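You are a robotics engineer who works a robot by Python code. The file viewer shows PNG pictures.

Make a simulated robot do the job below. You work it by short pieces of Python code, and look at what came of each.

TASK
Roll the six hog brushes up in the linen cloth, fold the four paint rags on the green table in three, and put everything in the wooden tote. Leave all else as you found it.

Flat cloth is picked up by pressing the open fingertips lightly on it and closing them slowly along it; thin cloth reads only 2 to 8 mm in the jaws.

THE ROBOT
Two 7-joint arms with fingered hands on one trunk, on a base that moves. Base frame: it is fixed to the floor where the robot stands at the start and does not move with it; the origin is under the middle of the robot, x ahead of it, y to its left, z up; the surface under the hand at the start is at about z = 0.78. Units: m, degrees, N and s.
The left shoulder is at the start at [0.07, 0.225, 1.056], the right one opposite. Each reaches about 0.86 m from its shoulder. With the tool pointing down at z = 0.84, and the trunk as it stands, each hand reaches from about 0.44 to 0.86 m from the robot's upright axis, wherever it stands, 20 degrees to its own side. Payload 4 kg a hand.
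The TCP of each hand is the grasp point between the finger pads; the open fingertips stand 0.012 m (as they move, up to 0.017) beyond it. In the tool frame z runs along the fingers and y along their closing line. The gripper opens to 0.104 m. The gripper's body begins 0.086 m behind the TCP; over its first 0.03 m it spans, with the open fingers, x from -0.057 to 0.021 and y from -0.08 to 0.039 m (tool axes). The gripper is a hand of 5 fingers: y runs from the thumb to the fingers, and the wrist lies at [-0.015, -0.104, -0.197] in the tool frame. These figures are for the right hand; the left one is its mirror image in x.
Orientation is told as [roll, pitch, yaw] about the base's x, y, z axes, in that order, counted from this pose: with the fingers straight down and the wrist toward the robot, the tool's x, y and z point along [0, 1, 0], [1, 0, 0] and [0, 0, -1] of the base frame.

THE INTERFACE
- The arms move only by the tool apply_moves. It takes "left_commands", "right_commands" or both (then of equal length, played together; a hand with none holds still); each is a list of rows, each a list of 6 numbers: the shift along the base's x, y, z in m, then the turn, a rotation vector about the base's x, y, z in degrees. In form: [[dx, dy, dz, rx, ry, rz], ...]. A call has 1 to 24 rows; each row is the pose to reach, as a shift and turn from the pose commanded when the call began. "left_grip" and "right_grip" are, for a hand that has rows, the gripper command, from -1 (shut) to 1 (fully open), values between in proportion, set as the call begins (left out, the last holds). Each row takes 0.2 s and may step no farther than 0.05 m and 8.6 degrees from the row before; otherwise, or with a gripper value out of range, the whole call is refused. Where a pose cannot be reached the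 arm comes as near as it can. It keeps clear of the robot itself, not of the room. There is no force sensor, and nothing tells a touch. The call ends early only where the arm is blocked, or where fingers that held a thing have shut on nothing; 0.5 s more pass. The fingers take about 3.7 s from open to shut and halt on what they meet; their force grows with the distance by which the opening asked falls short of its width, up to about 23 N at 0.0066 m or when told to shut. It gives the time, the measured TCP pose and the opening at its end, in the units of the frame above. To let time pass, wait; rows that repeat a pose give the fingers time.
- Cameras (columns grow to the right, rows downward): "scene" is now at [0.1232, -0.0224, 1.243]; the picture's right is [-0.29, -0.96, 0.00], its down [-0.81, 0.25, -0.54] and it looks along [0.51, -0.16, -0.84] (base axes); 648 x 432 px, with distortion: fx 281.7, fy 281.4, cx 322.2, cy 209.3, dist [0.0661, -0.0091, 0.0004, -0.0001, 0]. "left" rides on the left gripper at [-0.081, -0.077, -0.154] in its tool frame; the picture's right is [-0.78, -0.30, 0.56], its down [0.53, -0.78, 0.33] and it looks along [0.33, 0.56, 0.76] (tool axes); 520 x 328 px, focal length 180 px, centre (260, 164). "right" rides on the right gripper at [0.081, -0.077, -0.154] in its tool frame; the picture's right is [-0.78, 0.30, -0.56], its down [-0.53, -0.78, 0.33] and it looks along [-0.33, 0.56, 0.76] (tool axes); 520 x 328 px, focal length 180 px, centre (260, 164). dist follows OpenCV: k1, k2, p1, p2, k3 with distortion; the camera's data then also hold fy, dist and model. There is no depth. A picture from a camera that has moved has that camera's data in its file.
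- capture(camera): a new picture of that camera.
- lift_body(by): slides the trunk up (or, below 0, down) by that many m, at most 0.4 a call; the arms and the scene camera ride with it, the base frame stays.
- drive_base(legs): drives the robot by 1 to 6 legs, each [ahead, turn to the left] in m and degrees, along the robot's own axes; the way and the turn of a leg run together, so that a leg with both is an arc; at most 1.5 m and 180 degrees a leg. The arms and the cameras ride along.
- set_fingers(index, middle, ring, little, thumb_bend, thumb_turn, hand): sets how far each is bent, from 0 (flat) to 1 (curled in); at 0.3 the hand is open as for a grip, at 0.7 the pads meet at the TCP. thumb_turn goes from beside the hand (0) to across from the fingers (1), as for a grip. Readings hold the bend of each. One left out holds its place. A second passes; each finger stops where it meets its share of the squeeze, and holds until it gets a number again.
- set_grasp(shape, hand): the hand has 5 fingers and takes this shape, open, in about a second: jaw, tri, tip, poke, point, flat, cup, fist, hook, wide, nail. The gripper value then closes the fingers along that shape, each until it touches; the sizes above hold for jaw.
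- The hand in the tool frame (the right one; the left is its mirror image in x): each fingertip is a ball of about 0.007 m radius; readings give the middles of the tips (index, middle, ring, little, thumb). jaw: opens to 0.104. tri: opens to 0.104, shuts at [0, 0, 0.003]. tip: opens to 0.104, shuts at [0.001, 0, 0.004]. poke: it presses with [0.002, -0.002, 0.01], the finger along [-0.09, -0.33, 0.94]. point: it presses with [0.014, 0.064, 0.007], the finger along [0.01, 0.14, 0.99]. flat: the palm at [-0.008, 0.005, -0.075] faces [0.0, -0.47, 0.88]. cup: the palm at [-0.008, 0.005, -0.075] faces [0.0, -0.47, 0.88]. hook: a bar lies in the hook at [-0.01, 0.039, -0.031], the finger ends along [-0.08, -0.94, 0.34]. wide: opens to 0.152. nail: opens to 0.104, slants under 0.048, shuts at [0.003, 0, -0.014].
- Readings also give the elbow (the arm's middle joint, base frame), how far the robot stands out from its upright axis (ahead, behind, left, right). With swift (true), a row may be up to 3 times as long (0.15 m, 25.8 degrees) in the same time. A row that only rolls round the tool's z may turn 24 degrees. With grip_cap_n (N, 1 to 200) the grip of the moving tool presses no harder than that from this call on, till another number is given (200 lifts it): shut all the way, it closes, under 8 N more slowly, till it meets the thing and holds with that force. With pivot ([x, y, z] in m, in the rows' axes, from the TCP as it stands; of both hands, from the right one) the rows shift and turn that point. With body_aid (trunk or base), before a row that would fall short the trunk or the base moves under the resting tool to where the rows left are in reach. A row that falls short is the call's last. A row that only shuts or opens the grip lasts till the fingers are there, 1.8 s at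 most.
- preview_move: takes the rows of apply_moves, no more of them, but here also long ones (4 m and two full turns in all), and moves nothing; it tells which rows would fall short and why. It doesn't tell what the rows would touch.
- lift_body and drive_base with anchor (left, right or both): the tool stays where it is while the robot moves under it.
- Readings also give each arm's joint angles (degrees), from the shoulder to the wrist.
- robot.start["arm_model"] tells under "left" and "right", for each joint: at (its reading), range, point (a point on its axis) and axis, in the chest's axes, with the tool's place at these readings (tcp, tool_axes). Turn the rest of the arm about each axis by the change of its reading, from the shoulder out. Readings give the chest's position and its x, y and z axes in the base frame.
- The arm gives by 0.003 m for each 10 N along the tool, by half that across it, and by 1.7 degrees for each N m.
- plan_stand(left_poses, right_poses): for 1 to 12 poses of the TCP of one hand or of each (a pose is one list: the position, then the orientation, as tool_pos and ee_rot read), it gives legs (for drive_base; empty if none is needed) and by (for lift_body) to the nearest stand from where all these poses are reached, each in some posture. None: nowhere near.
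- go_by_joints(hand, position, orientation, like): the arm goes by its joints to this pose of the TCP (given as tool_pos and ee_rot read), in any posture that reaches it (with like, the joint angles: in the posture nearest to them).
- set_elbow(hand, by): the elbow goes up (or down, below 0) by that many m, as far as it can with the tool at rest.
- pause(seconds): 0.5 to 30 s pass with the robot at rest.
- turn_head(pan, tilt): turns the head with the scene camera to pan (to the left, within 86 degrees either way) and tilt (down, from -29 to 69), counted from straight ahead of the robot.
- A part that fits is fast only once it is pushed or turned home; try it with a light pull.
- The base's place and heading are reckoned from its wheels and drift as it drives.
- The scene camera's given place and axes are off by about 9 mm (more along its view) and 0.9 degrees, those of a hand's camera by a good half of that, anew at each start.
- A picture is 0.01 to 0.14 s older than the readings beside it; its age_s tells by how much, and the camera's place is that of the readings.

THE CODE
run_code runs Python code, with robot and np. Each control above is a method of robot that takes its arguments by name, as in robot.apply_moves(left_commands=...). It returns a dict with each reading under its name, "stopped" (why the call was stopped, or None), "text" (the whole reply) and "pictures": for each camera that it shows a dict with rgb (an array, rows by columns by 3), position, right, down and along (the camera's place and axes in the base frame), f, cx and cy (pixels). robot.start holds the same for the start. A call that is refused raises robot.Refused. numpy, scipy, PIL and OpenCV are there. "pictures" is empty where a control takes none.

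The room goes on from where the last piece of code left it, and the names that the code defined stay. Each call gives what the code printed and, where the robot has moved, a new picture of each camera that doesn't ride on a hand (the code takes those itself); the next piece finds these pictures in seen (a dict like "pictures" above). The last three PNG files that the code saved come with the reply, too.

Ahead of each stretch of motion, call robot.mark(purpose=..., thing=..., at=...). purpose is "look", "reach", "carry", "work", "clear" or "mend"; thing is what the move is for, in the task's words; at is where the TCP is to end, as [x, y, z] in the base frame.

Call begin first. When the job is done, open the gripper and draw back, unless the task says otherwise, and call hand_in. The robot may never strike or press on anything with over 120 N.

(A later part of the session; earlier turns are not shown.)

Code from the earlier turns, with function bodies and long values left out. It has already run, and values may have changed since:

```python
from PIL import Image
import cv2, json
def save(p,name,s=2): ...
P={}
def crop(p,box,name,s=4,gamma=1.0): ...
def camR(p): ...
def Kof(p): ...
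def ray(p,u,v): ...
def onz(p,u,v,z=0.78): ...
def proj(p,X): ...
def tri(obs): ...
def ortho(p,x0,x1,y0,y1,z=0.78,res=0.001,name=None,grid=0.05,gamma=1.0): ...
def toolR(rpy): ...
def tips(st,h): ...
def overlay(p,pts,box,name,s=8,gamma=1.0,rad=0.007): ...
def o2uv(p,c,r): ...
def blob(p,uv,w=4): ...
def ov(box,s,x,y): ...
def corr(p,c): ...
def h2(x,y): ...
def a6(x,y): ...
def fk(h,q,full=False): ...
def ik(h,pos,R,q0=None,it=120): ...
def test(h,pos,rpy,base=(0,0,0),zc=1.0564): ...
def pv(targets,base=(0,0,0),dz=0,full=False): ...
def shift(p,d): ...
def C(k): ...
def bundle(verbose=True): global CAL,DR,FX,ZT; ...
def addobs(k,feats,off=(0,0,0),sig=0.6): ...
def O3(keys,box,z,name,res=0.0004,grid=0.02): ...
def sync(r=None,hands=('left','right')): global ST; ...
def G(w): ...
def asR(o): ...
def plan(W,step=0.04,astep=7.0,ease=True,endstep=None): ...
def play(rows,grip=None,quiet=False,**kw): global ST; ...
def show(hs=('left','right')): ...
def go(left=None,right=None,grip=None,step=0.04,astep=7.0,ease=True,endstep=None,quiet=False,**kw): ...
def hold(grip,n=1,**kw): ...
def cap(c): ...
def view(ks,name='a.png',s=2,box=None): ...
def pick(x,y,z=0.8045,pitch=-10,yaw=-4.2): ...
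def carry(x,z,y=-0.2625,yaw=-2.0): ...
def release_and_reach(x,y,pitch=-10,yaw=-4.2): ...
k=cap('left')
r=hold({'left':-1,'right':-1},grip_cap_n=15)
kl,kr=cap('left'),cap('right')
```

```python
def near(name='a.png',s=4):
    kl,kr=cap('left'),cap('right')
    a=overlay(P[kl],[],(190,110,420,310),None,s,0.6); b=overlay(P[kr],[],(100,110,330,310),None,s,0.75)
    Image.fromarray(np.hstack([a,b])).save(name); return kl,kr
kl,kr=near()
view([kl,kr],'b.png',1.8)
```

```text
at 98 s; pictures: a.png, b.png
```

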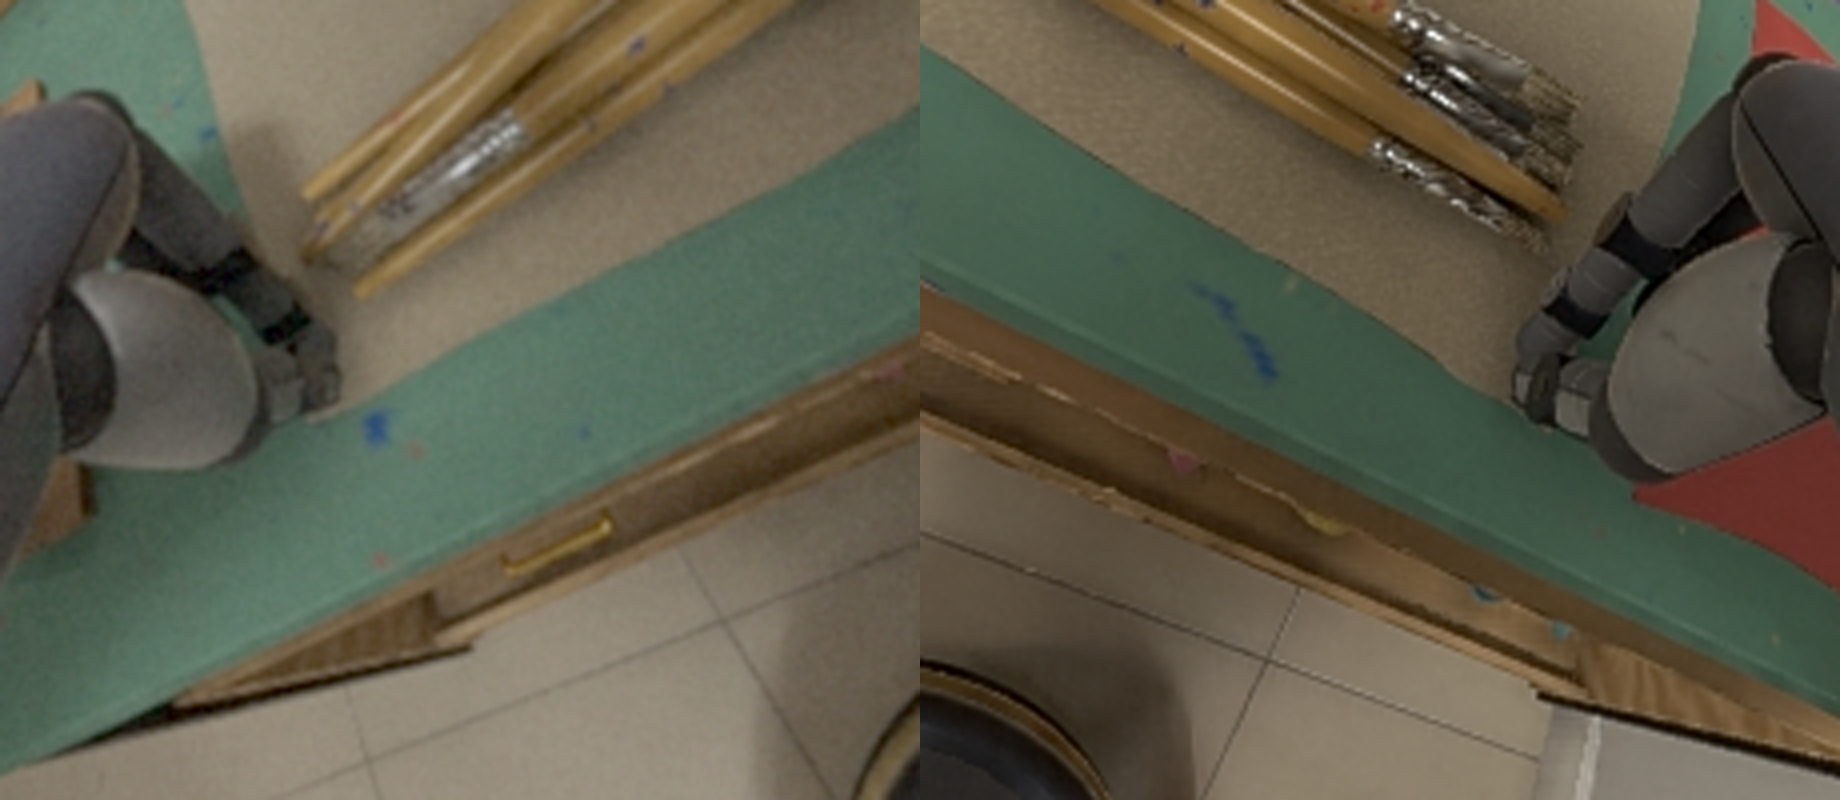

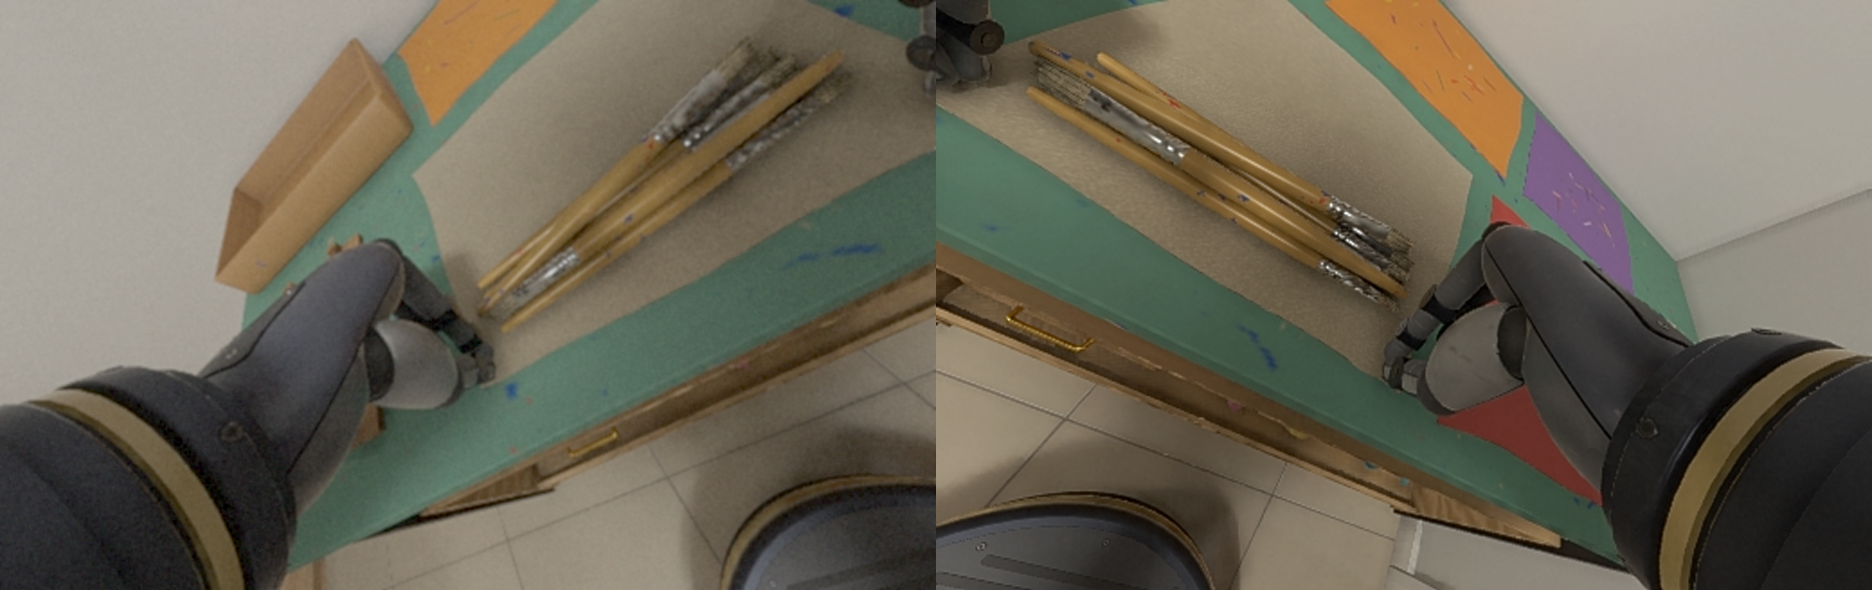

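```python
r=go(left=[([0.3385,-0.143,0.81],[0,-2,-3])],right=[([0.3305,-0.370,0.81],[0,-2,-1])],step=0.015)
print(r['left_fingertips'][0],r['left_fingertips'][4],r['right_fingertips'][0],r['right_fingertips'][4])
kl,kr=near()
O3([kl,kr],(0.28,0.46,-0.42,-0.1),0.783,'b.png',res=0.0004)
```

```text
t98.9 left [0.3382, -0.1429, 0.8095] [0.2, -1.8, -3.0] w 0.0 err mm [-0.3, 0.1, -0.5] elb [0.143, 0.171, 1.056]
t98.9 right [0.3302, -0.37, 0.8101] [-0.1, -2.1, -0.7] w 0.0 err mm [-0.3, 0.0, 0.1] elb [0.152, -0.687, 1.0]
[-0.0022, 0.0032, 0.004] [0.0018, -0.0063, 0.0042] [0.004, -0.003, 0.0025] [-0.0012, -0.0128, 0.0016]
at 99 s; pictures: scene, a.png, b.png
```

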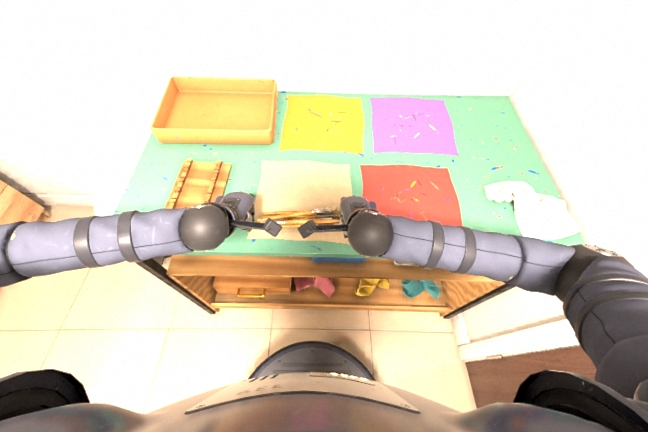

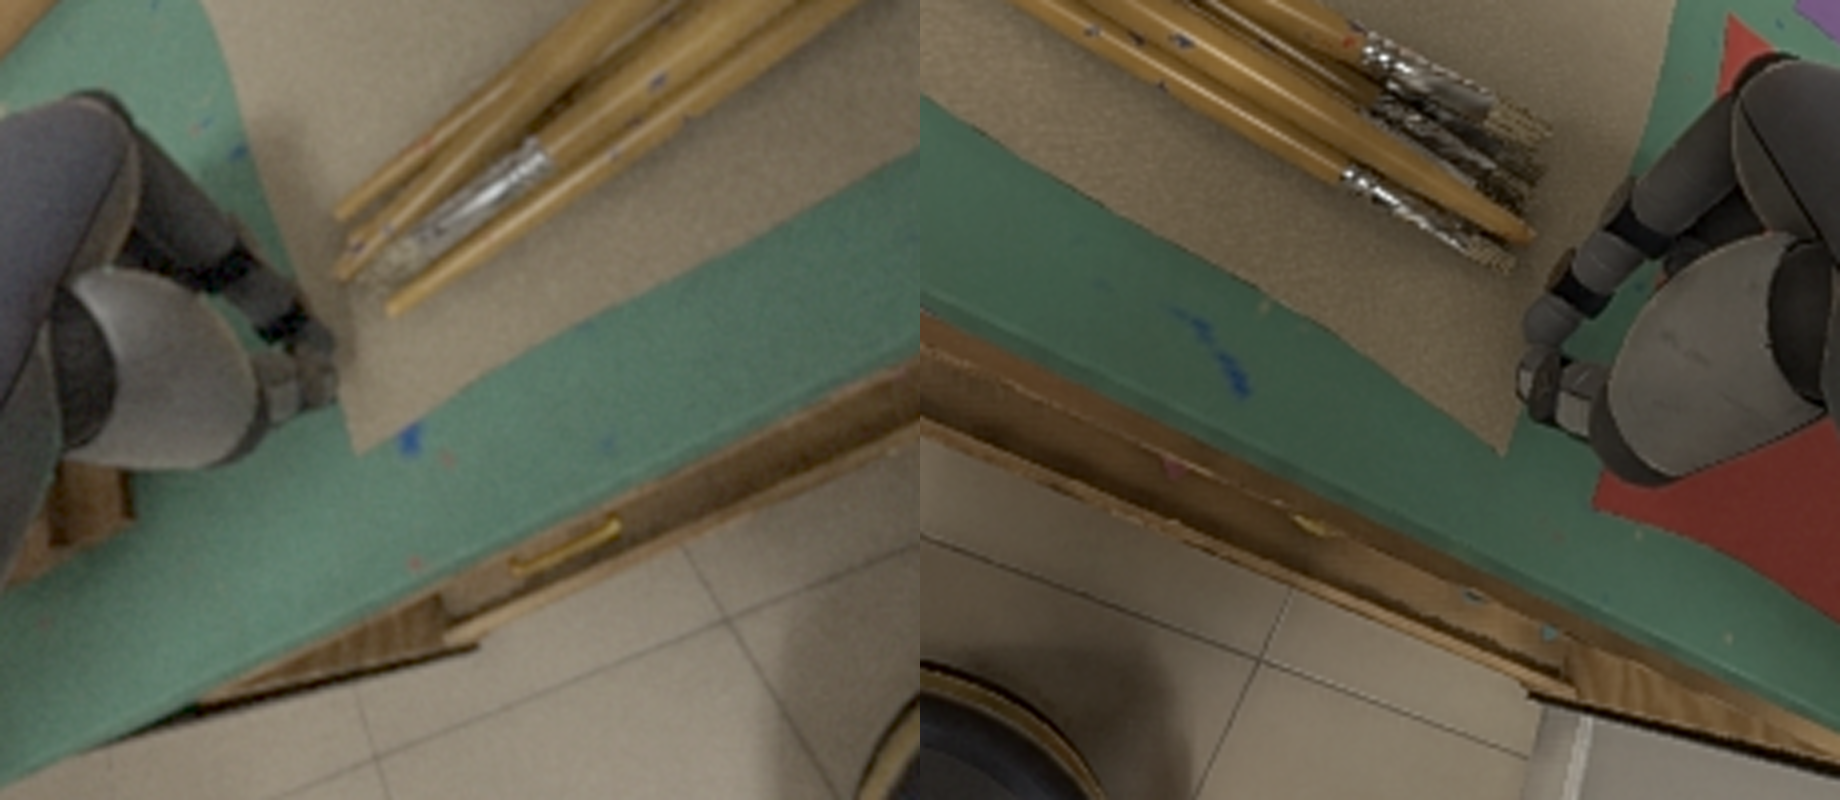

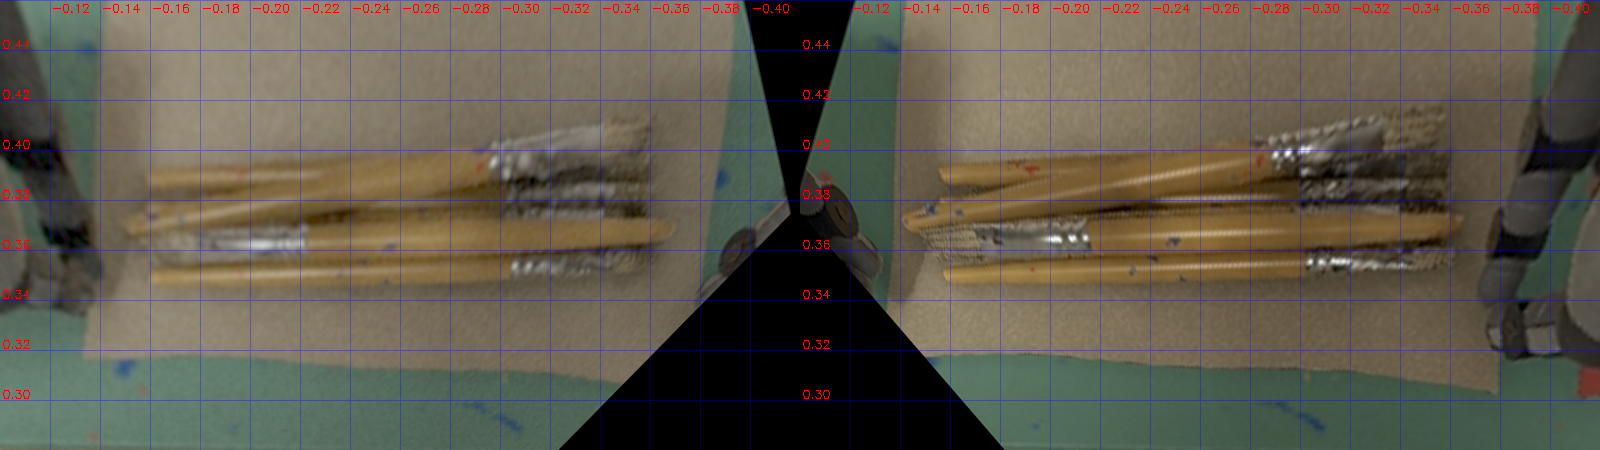

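```python
ks=cap('scene')
print([k for k in P][-14:])
O3(['left4',kl],(0.28,0.62,-0.42,-0.1),0.782,'b.png',res=0.0004)
O3(['right4',kr],(0.28,0.62,-0.42,-0.1),0.782,'c.png',res=0.0004)
O3(['scene4',ks],(0.5,0.62,-0.42,-0.1),0.782,'a.png',res=0.0004)
```

```text
['left31', 'left32', 'left33', 'scene34', 'left35', 'left36', 'right37', 'left38', 'right39', 'left40', 'right41', 'left42', 'right43', 'scene44']
at 99 s; pictures: b.png, c.png, a.png
```

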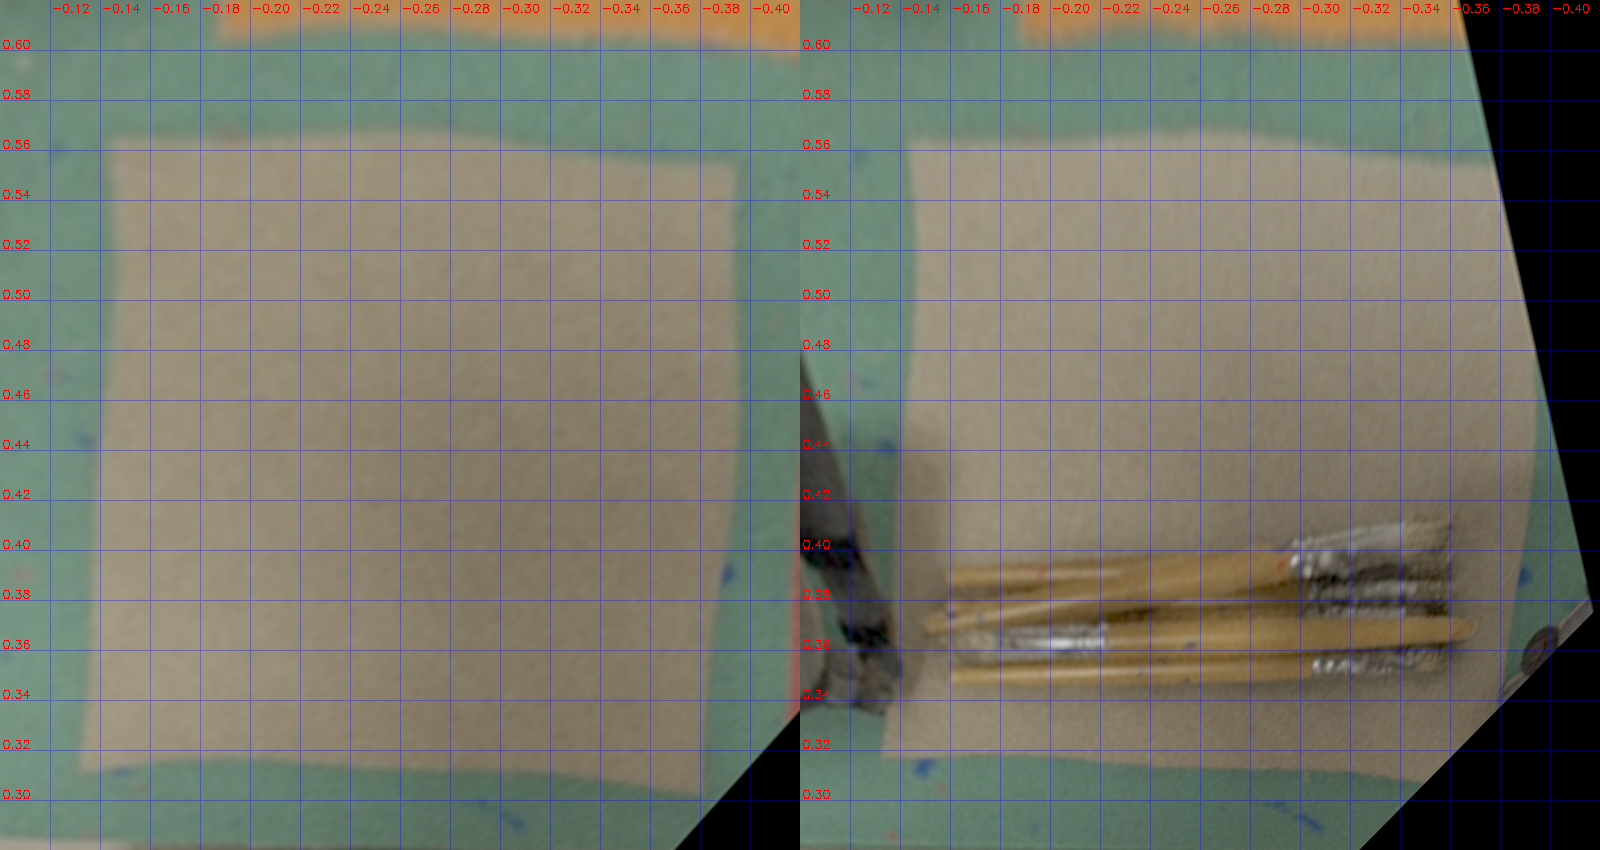

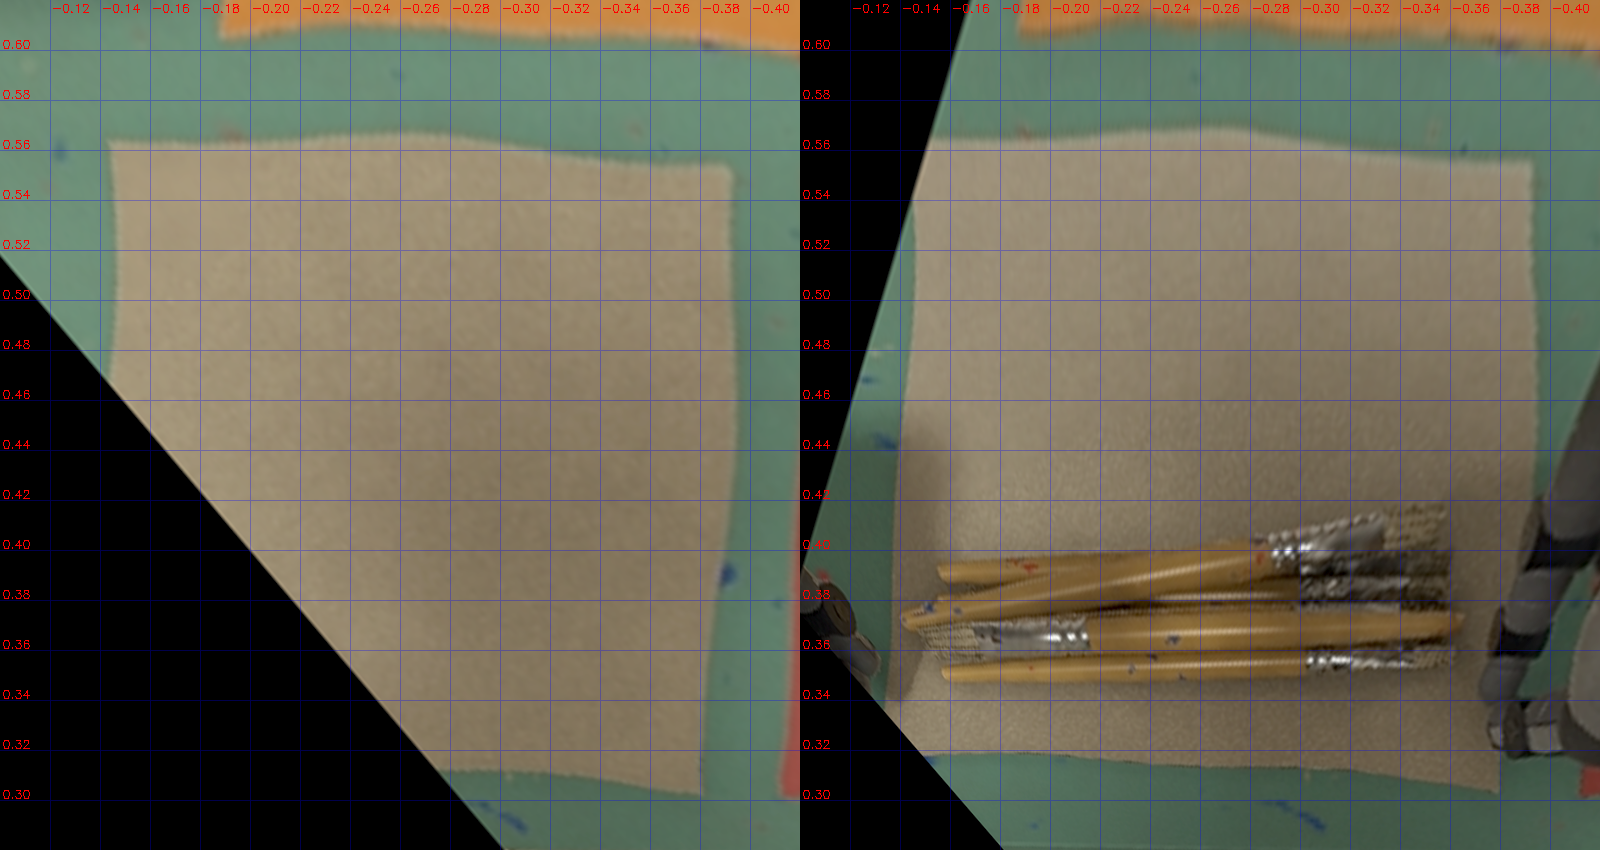

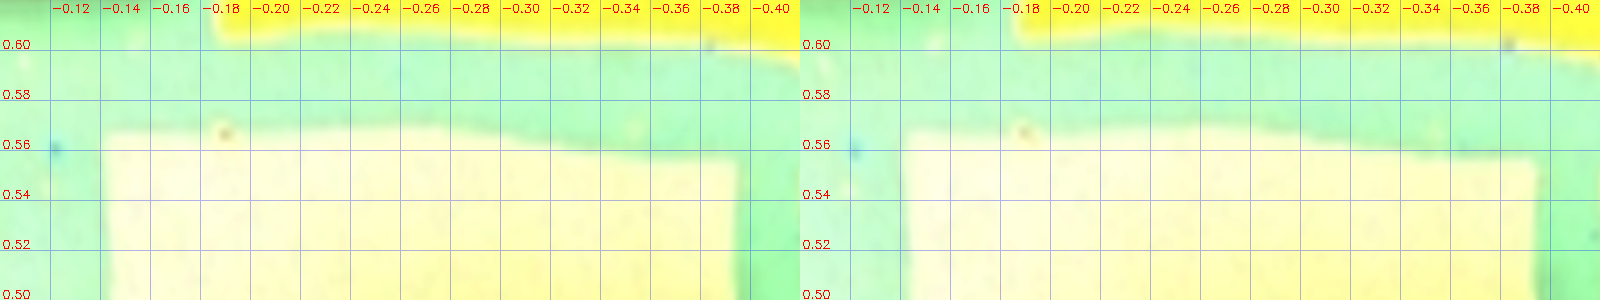

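```python
im=ortho(C('right37'),0.29,0.33,-0.385,-0.13,z=0.782,res=0.0002,grid=0).astype(float)
d=im[...,0]-im[...,1]
d=cv2.GaussianBlur(d,(0,0),3)
xs=[]
for c in range(d.shape[1]):
    col=d[:,c]; hi,lo=np.median(col[5:25]),np.median(col[-30:]); t=(hi+lo)/2
    i=np.where((col[:-1]>=t)&(col[1:]<t))[0]
    xs.append(i[0]+(col[i[0]]-t)/(col[i[0]]-col[i[0]+1]) if len(i) else np.nan)
xs=np.array(xs)
cv=np.full((700,len(xs),3),255,np.uint8)
for c,x in enumerate(xs):
    if np.isfinite(x): cv2.circle(cv,(c,int(np.clip((x-55)*8,0,699))),1,(0,0,0),-1)
for c in range(0,len(xs),50): cv2.line(cv,(c,0),(c,699),(200,200,255),1)
Image.fromarray(cv).save('a.png')
overlay(P[ks],[],(470,165,600,255),'b.png',10,3.0);
```

```text
at 99 s; pictures: a.png, b.png
```

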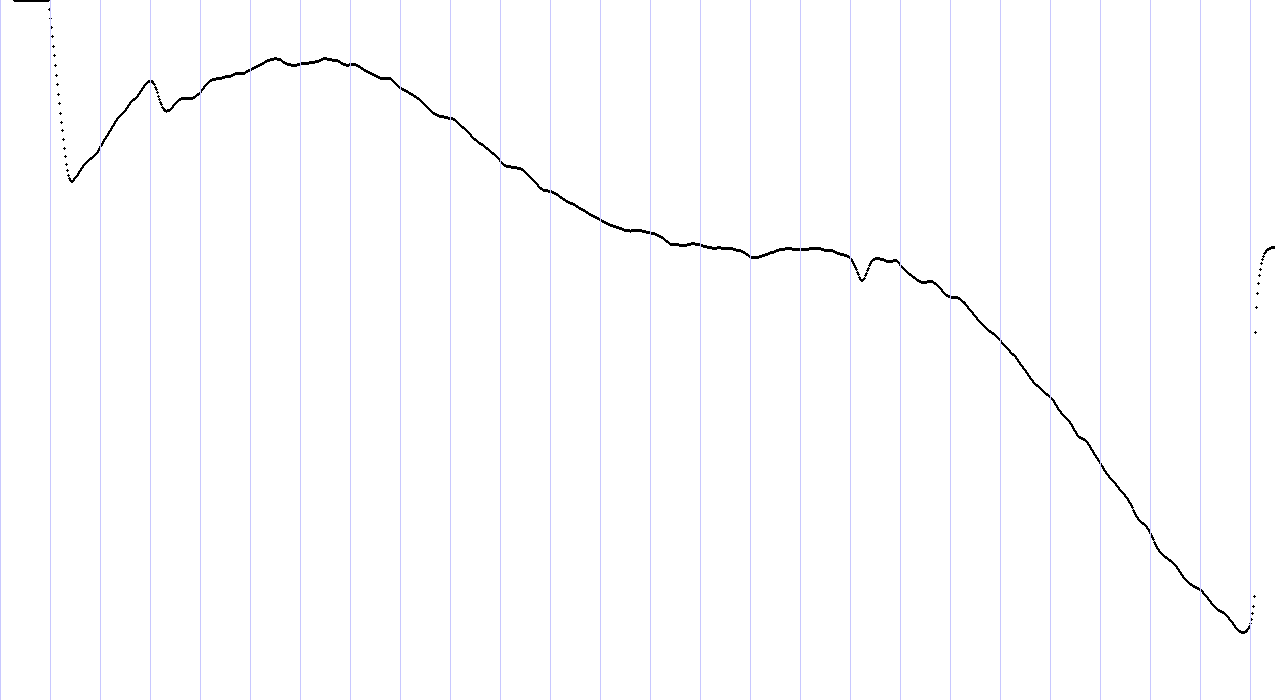

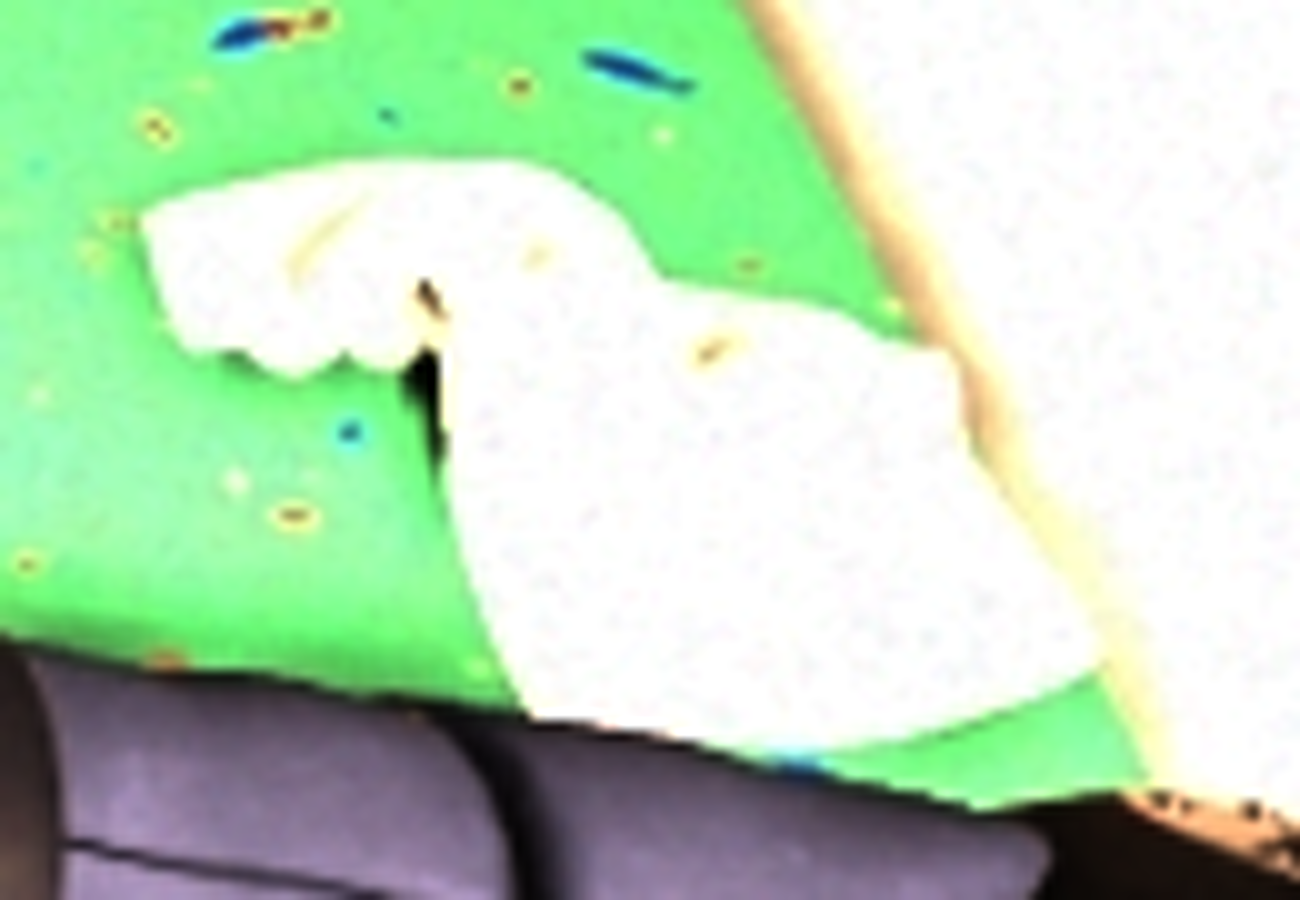

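```python
robot.mark(purpose='mend',thing='linen cloth',at=[0.35,-0.166,0.795])
YL,YR=-0.166,-0.350
print(pv({'left':[([0.298,YL,0.83],[0,0,-13]),([0.298,YL,0.795],[0,0,-13]),([0.352,YL,0.795],[0,0,-13])],'right':[([0.295,YR,0.83],[0,0,11]),([0.295,YR,0.795],[0,0,11]),([0.348,YR,0.795],[0,0,11])]}))
go(left=[([0.325,-0.145,0.83],[0,0,-8]),([0.305,YL+0.003,0.84],[0,0,-13])],right=[([0.32,-0.368,0.83],[0,0,6]),([0.302,YR-0.003,0.84],[0,0,11])],grip={'left':G(0.03),'right':G(0.03)},grip_cap_n=200)
ST=robot.set_grasp(shape='jaw',hand='left'); ST=robot.set_grasp(shape='jaw',hand='right')
r=go(left=[([0.296,YL,0.825],[0,-1,-13])],right=[([0.295,YR,0.825],[0,-1,11])],grip={'left':G(0.06),'right':G(0.06)},step=0.01)
print(r['left_fingertips'],r['right_fingertips']); print(tips(r,'left').round(4),tips(r,'right').round(4))
kl,kr=near()
```

```text
every row is in reach
left fingertips at the last pose, as now bent (base frame): [[0.356, -0.169, 0.792], [0.35, -0.157, 0.848], [0.352, -0.14, 0.855], [0.352, -0.129, 0.861], [0.344, -0.163, 0.793]]
right fingertips at the last pose, as now bent (base frame): [[0.345, -0.346, 0.793], [0.347, -0.358, 0.85], [0.347, -0.376, 0.858], [0.348, -0.388, 0.863], [0.34, -0.353, 0.794]]
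t100.8 left [0.305, -0.1633, 0.8399] [0.1, 0.1, -12.9] w 0.0306 err mm [0.0, -0.3, -0.1] elb [0.147, 0.177, 1.071]
t100.8 right [0.3021, -0.353, 0.8402] [0.0, 0.1, 11.0] w 0.0294 err mm [0.1, 0.0, 0.2] elb [0.159, -0.694, 1.013]
t104.0 left [0.296, -0.1659, 0.825] [-0.2, -1.0, -12.9] w 0.06 err mm [0.0, 0.1, 0.0] elb [0.14, 0.177, 1.061]
t104.0 right [0.2946, -0.3494, 0.8253] [-0.1, -0.9, 10.9] w 0.0582 err mm [-0.4, 0.6, 0.3] elb [0.152, -0.692, 1.004]
[[-0.0066, 0.0376, 0.0037], [0.0107, 0.0358, 0.0045], [0.0279, 0.0384, 0.0001], [0.0427, 0.0397, -0.0119], [0.0004, -0.037, 0.0027]] [[0.0059, 0.0372, 0.0039], [-0.0106, 0.0371, 0.0041], [-0.0281, 0.0377, -0.0003], [-0.0438, 0.0399, -0.0118], [-0.0002, -0.036, 0.0022]]
[[ 0.3312 -0.1808  0.822 ]
 [ 0.3334 -0.1635  0.8211]
 [ 0.3397 -0.1473  0.8255]
 [ 0.344  -0.1331  0.8374]
 [ 0.2601 -0.1573  0.8217]] [[ 0.3301 -0.3366  0.822 ]
 [ 0.3331 -0.3528  0.8218]
 [ 0.3369 -0.3699  0.8262]
 [ 0.3419 -0.3849  0.8378]
 [ 0.2593 -0.3564  0.8225]]
at 104 s; pictures: scene, a.png
```

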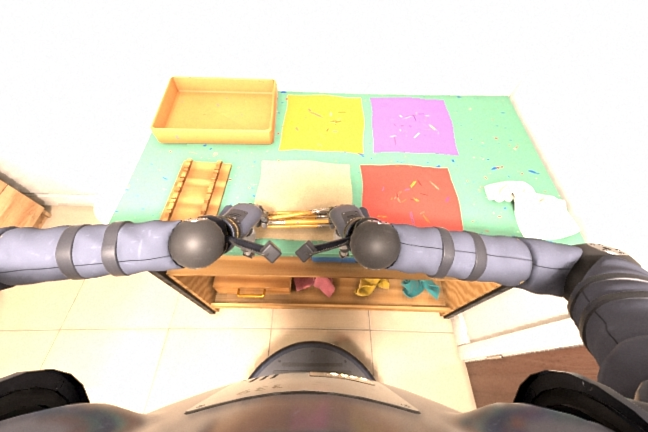

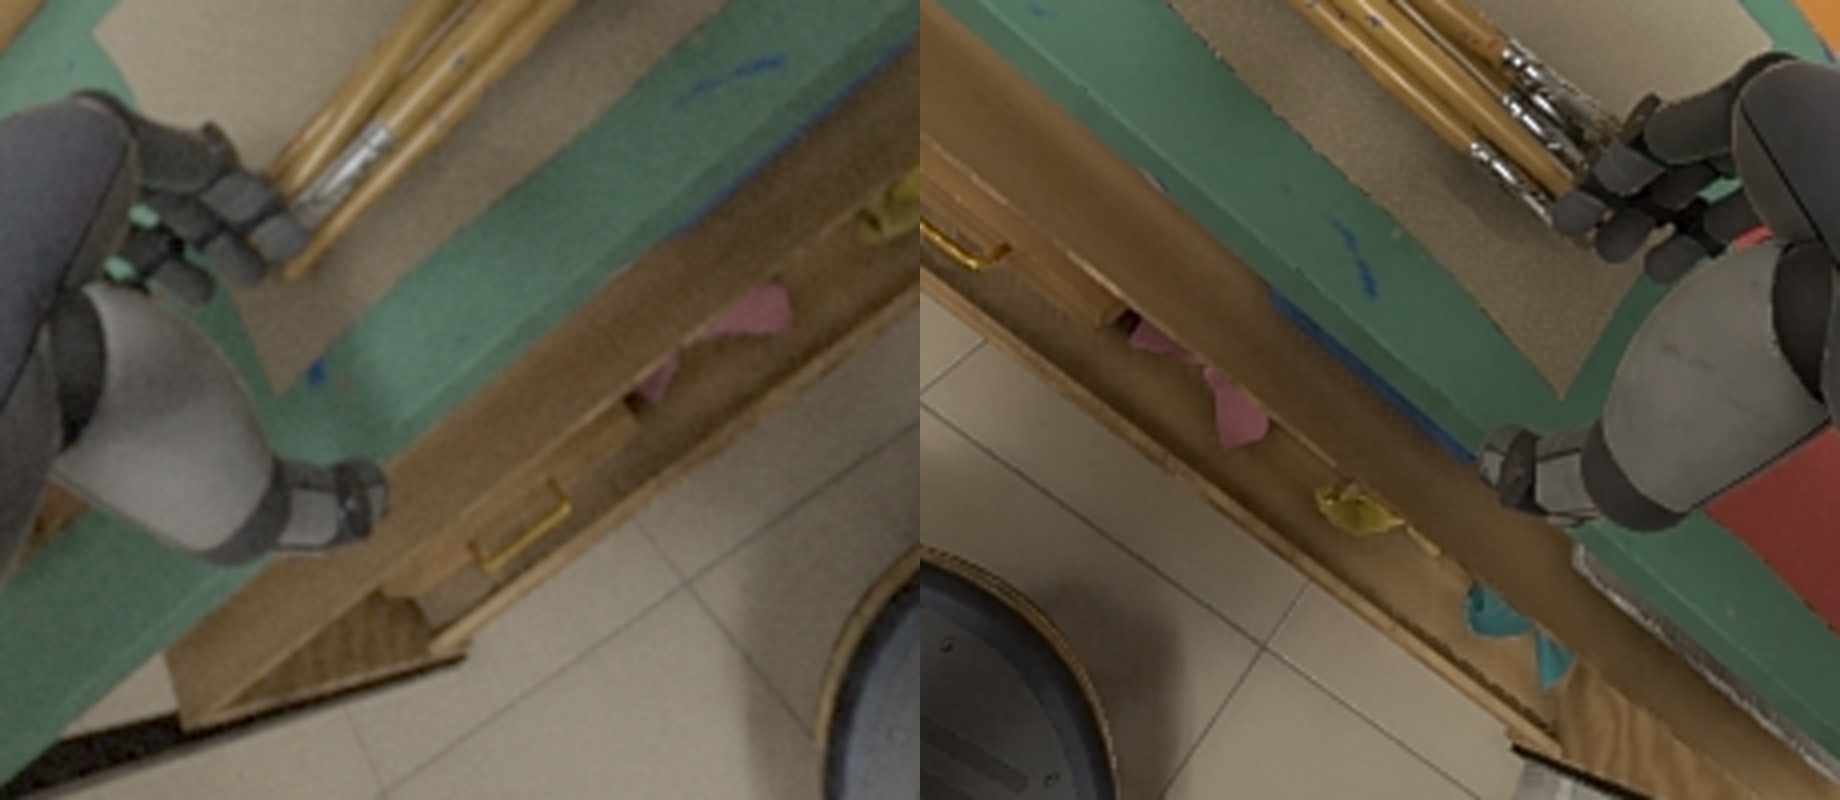

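```python
robot.mark(purpose='work',thing='hog brushes',at=[0.356,YL,0.795])
r=go(left=[([0.297,YL,0.803],[0,-1,-13]),([0.303,YL,0.7952],[0,-1,-13]),([0.356,YL,0.7952],[0,-1,-13])],right=[([0.296,YR,0.803],[0,-1,11]),([0.302,YR,0.7952],[0,-1,11]),([0.347,YR,0.7952],[0,-1,11])],step=0.008)
kl,kr=near()
O3([kl,kr],(0.28,0.52,-0.42,-0.1),0.783,'b.png',res=0.0004)
```

```text
t107.1 left [0.3562, -0.1659, 0.7954] [-0.2, -1.0, -12.8] w 0.0606 err mm [0.2, 0.1, 0.2] elb [0.157, 0.161, 1.057]
t107.1 right [0.3464, -0.3501, 0.7951] [-0.1, -0.9, 10.9] w 0.0598 err mm [-0.6, -0.1, -0.1] elb [0.161, -0.684, 1.006]
at 107 s; pictures: scene, a.png, b.png
```

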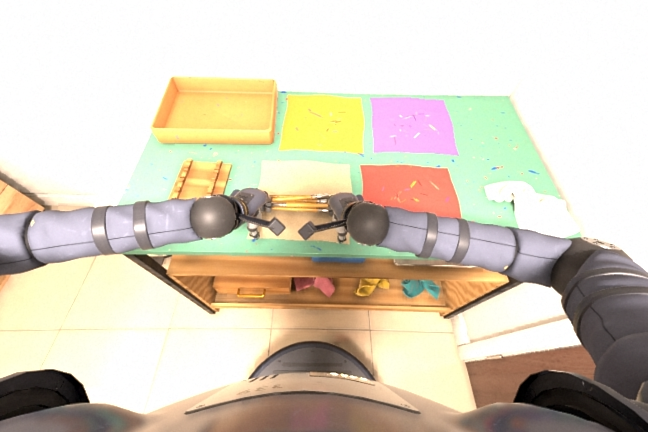

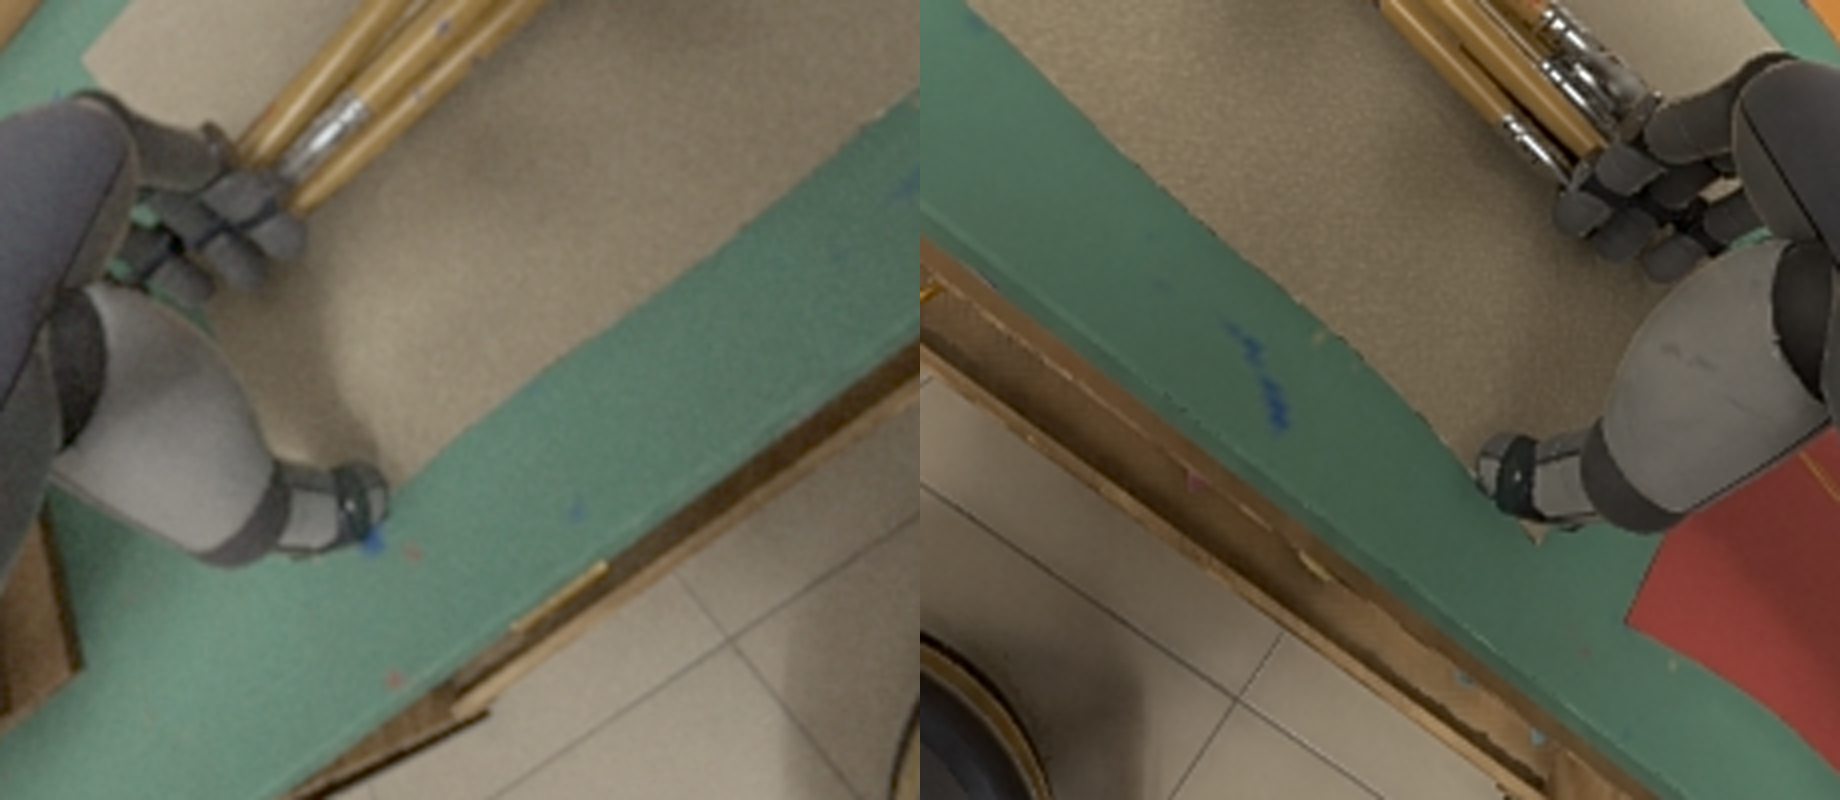

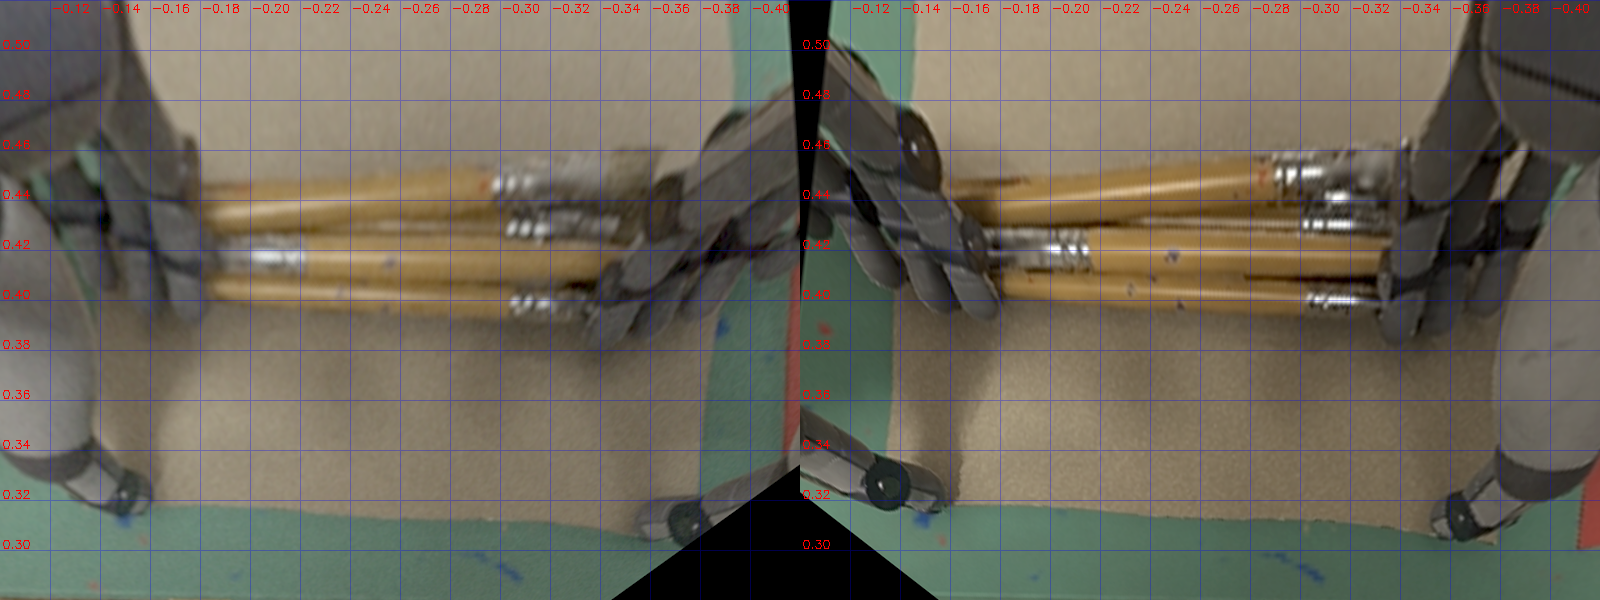

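```python
robot.mark(purpose='work',thing='linen cloth',at=[0.359,YL,0.792])
r=go(left=[([0.359,YL,0.7918],[0,-1.3,-13])],right=[([0.350,YR,0.7918],[0,-1.3,11])],step=0.005)
r=hold({'left':G(0.03),'right':G(0.03)},grip_cap_n=200)
print(tips(r,'left').round(4)[[0,1,4]],tips(r,'right').round(4)[[0,1,4]])
kl,kr=near()
O3([kl,kr],(0.28,0.52,-0.42,-0.1),0.783,'b.png',res=0.0004)
```

```text
t107.8 left [0.3584, -0.1664, 0.7934] [-0.2, -1.0, -12.9] w 0.0614 err mm [-0.6, -0.4, 1.6] elb [0.158, 0.159, 1.057]
t107.8 right [0.3499, -0.3496, 0.7935] [-0.2, -1.5, 10.9] w 0.0605 err mm [-0.1, 0.4, 1.7] elb [0.161, -0.683, 1.005]
t109.5 left [0.3597, -0.1661, 0.7934] [-0.1, -1.5, -12.9] w 0.0275 err mm [0.7, -0.1, 1.6] elb [0.157, 0.16, 1.056]
t109.5 right [0.3501, -0.3497, 0.7939] [-0.1, -1.4, 10.9] w 0.0282 err mm [0.1, 0.3, 2.1] elb [0.161, -0.683, 1.005]
[[ 0.3804 -0.1764  0.7905]
 [ 0.3846 -0.1607  0.7904]
 [ 0.3394 -0.1616  0.7897]] [[ 0.3696 -0.3402  0.7908]
 [ 0.3742 -0.3559  0.7906]
 [ 0.3267 -0.3535  0.7904]]
at 110 s; pictures: scene, a.png, b.png
```

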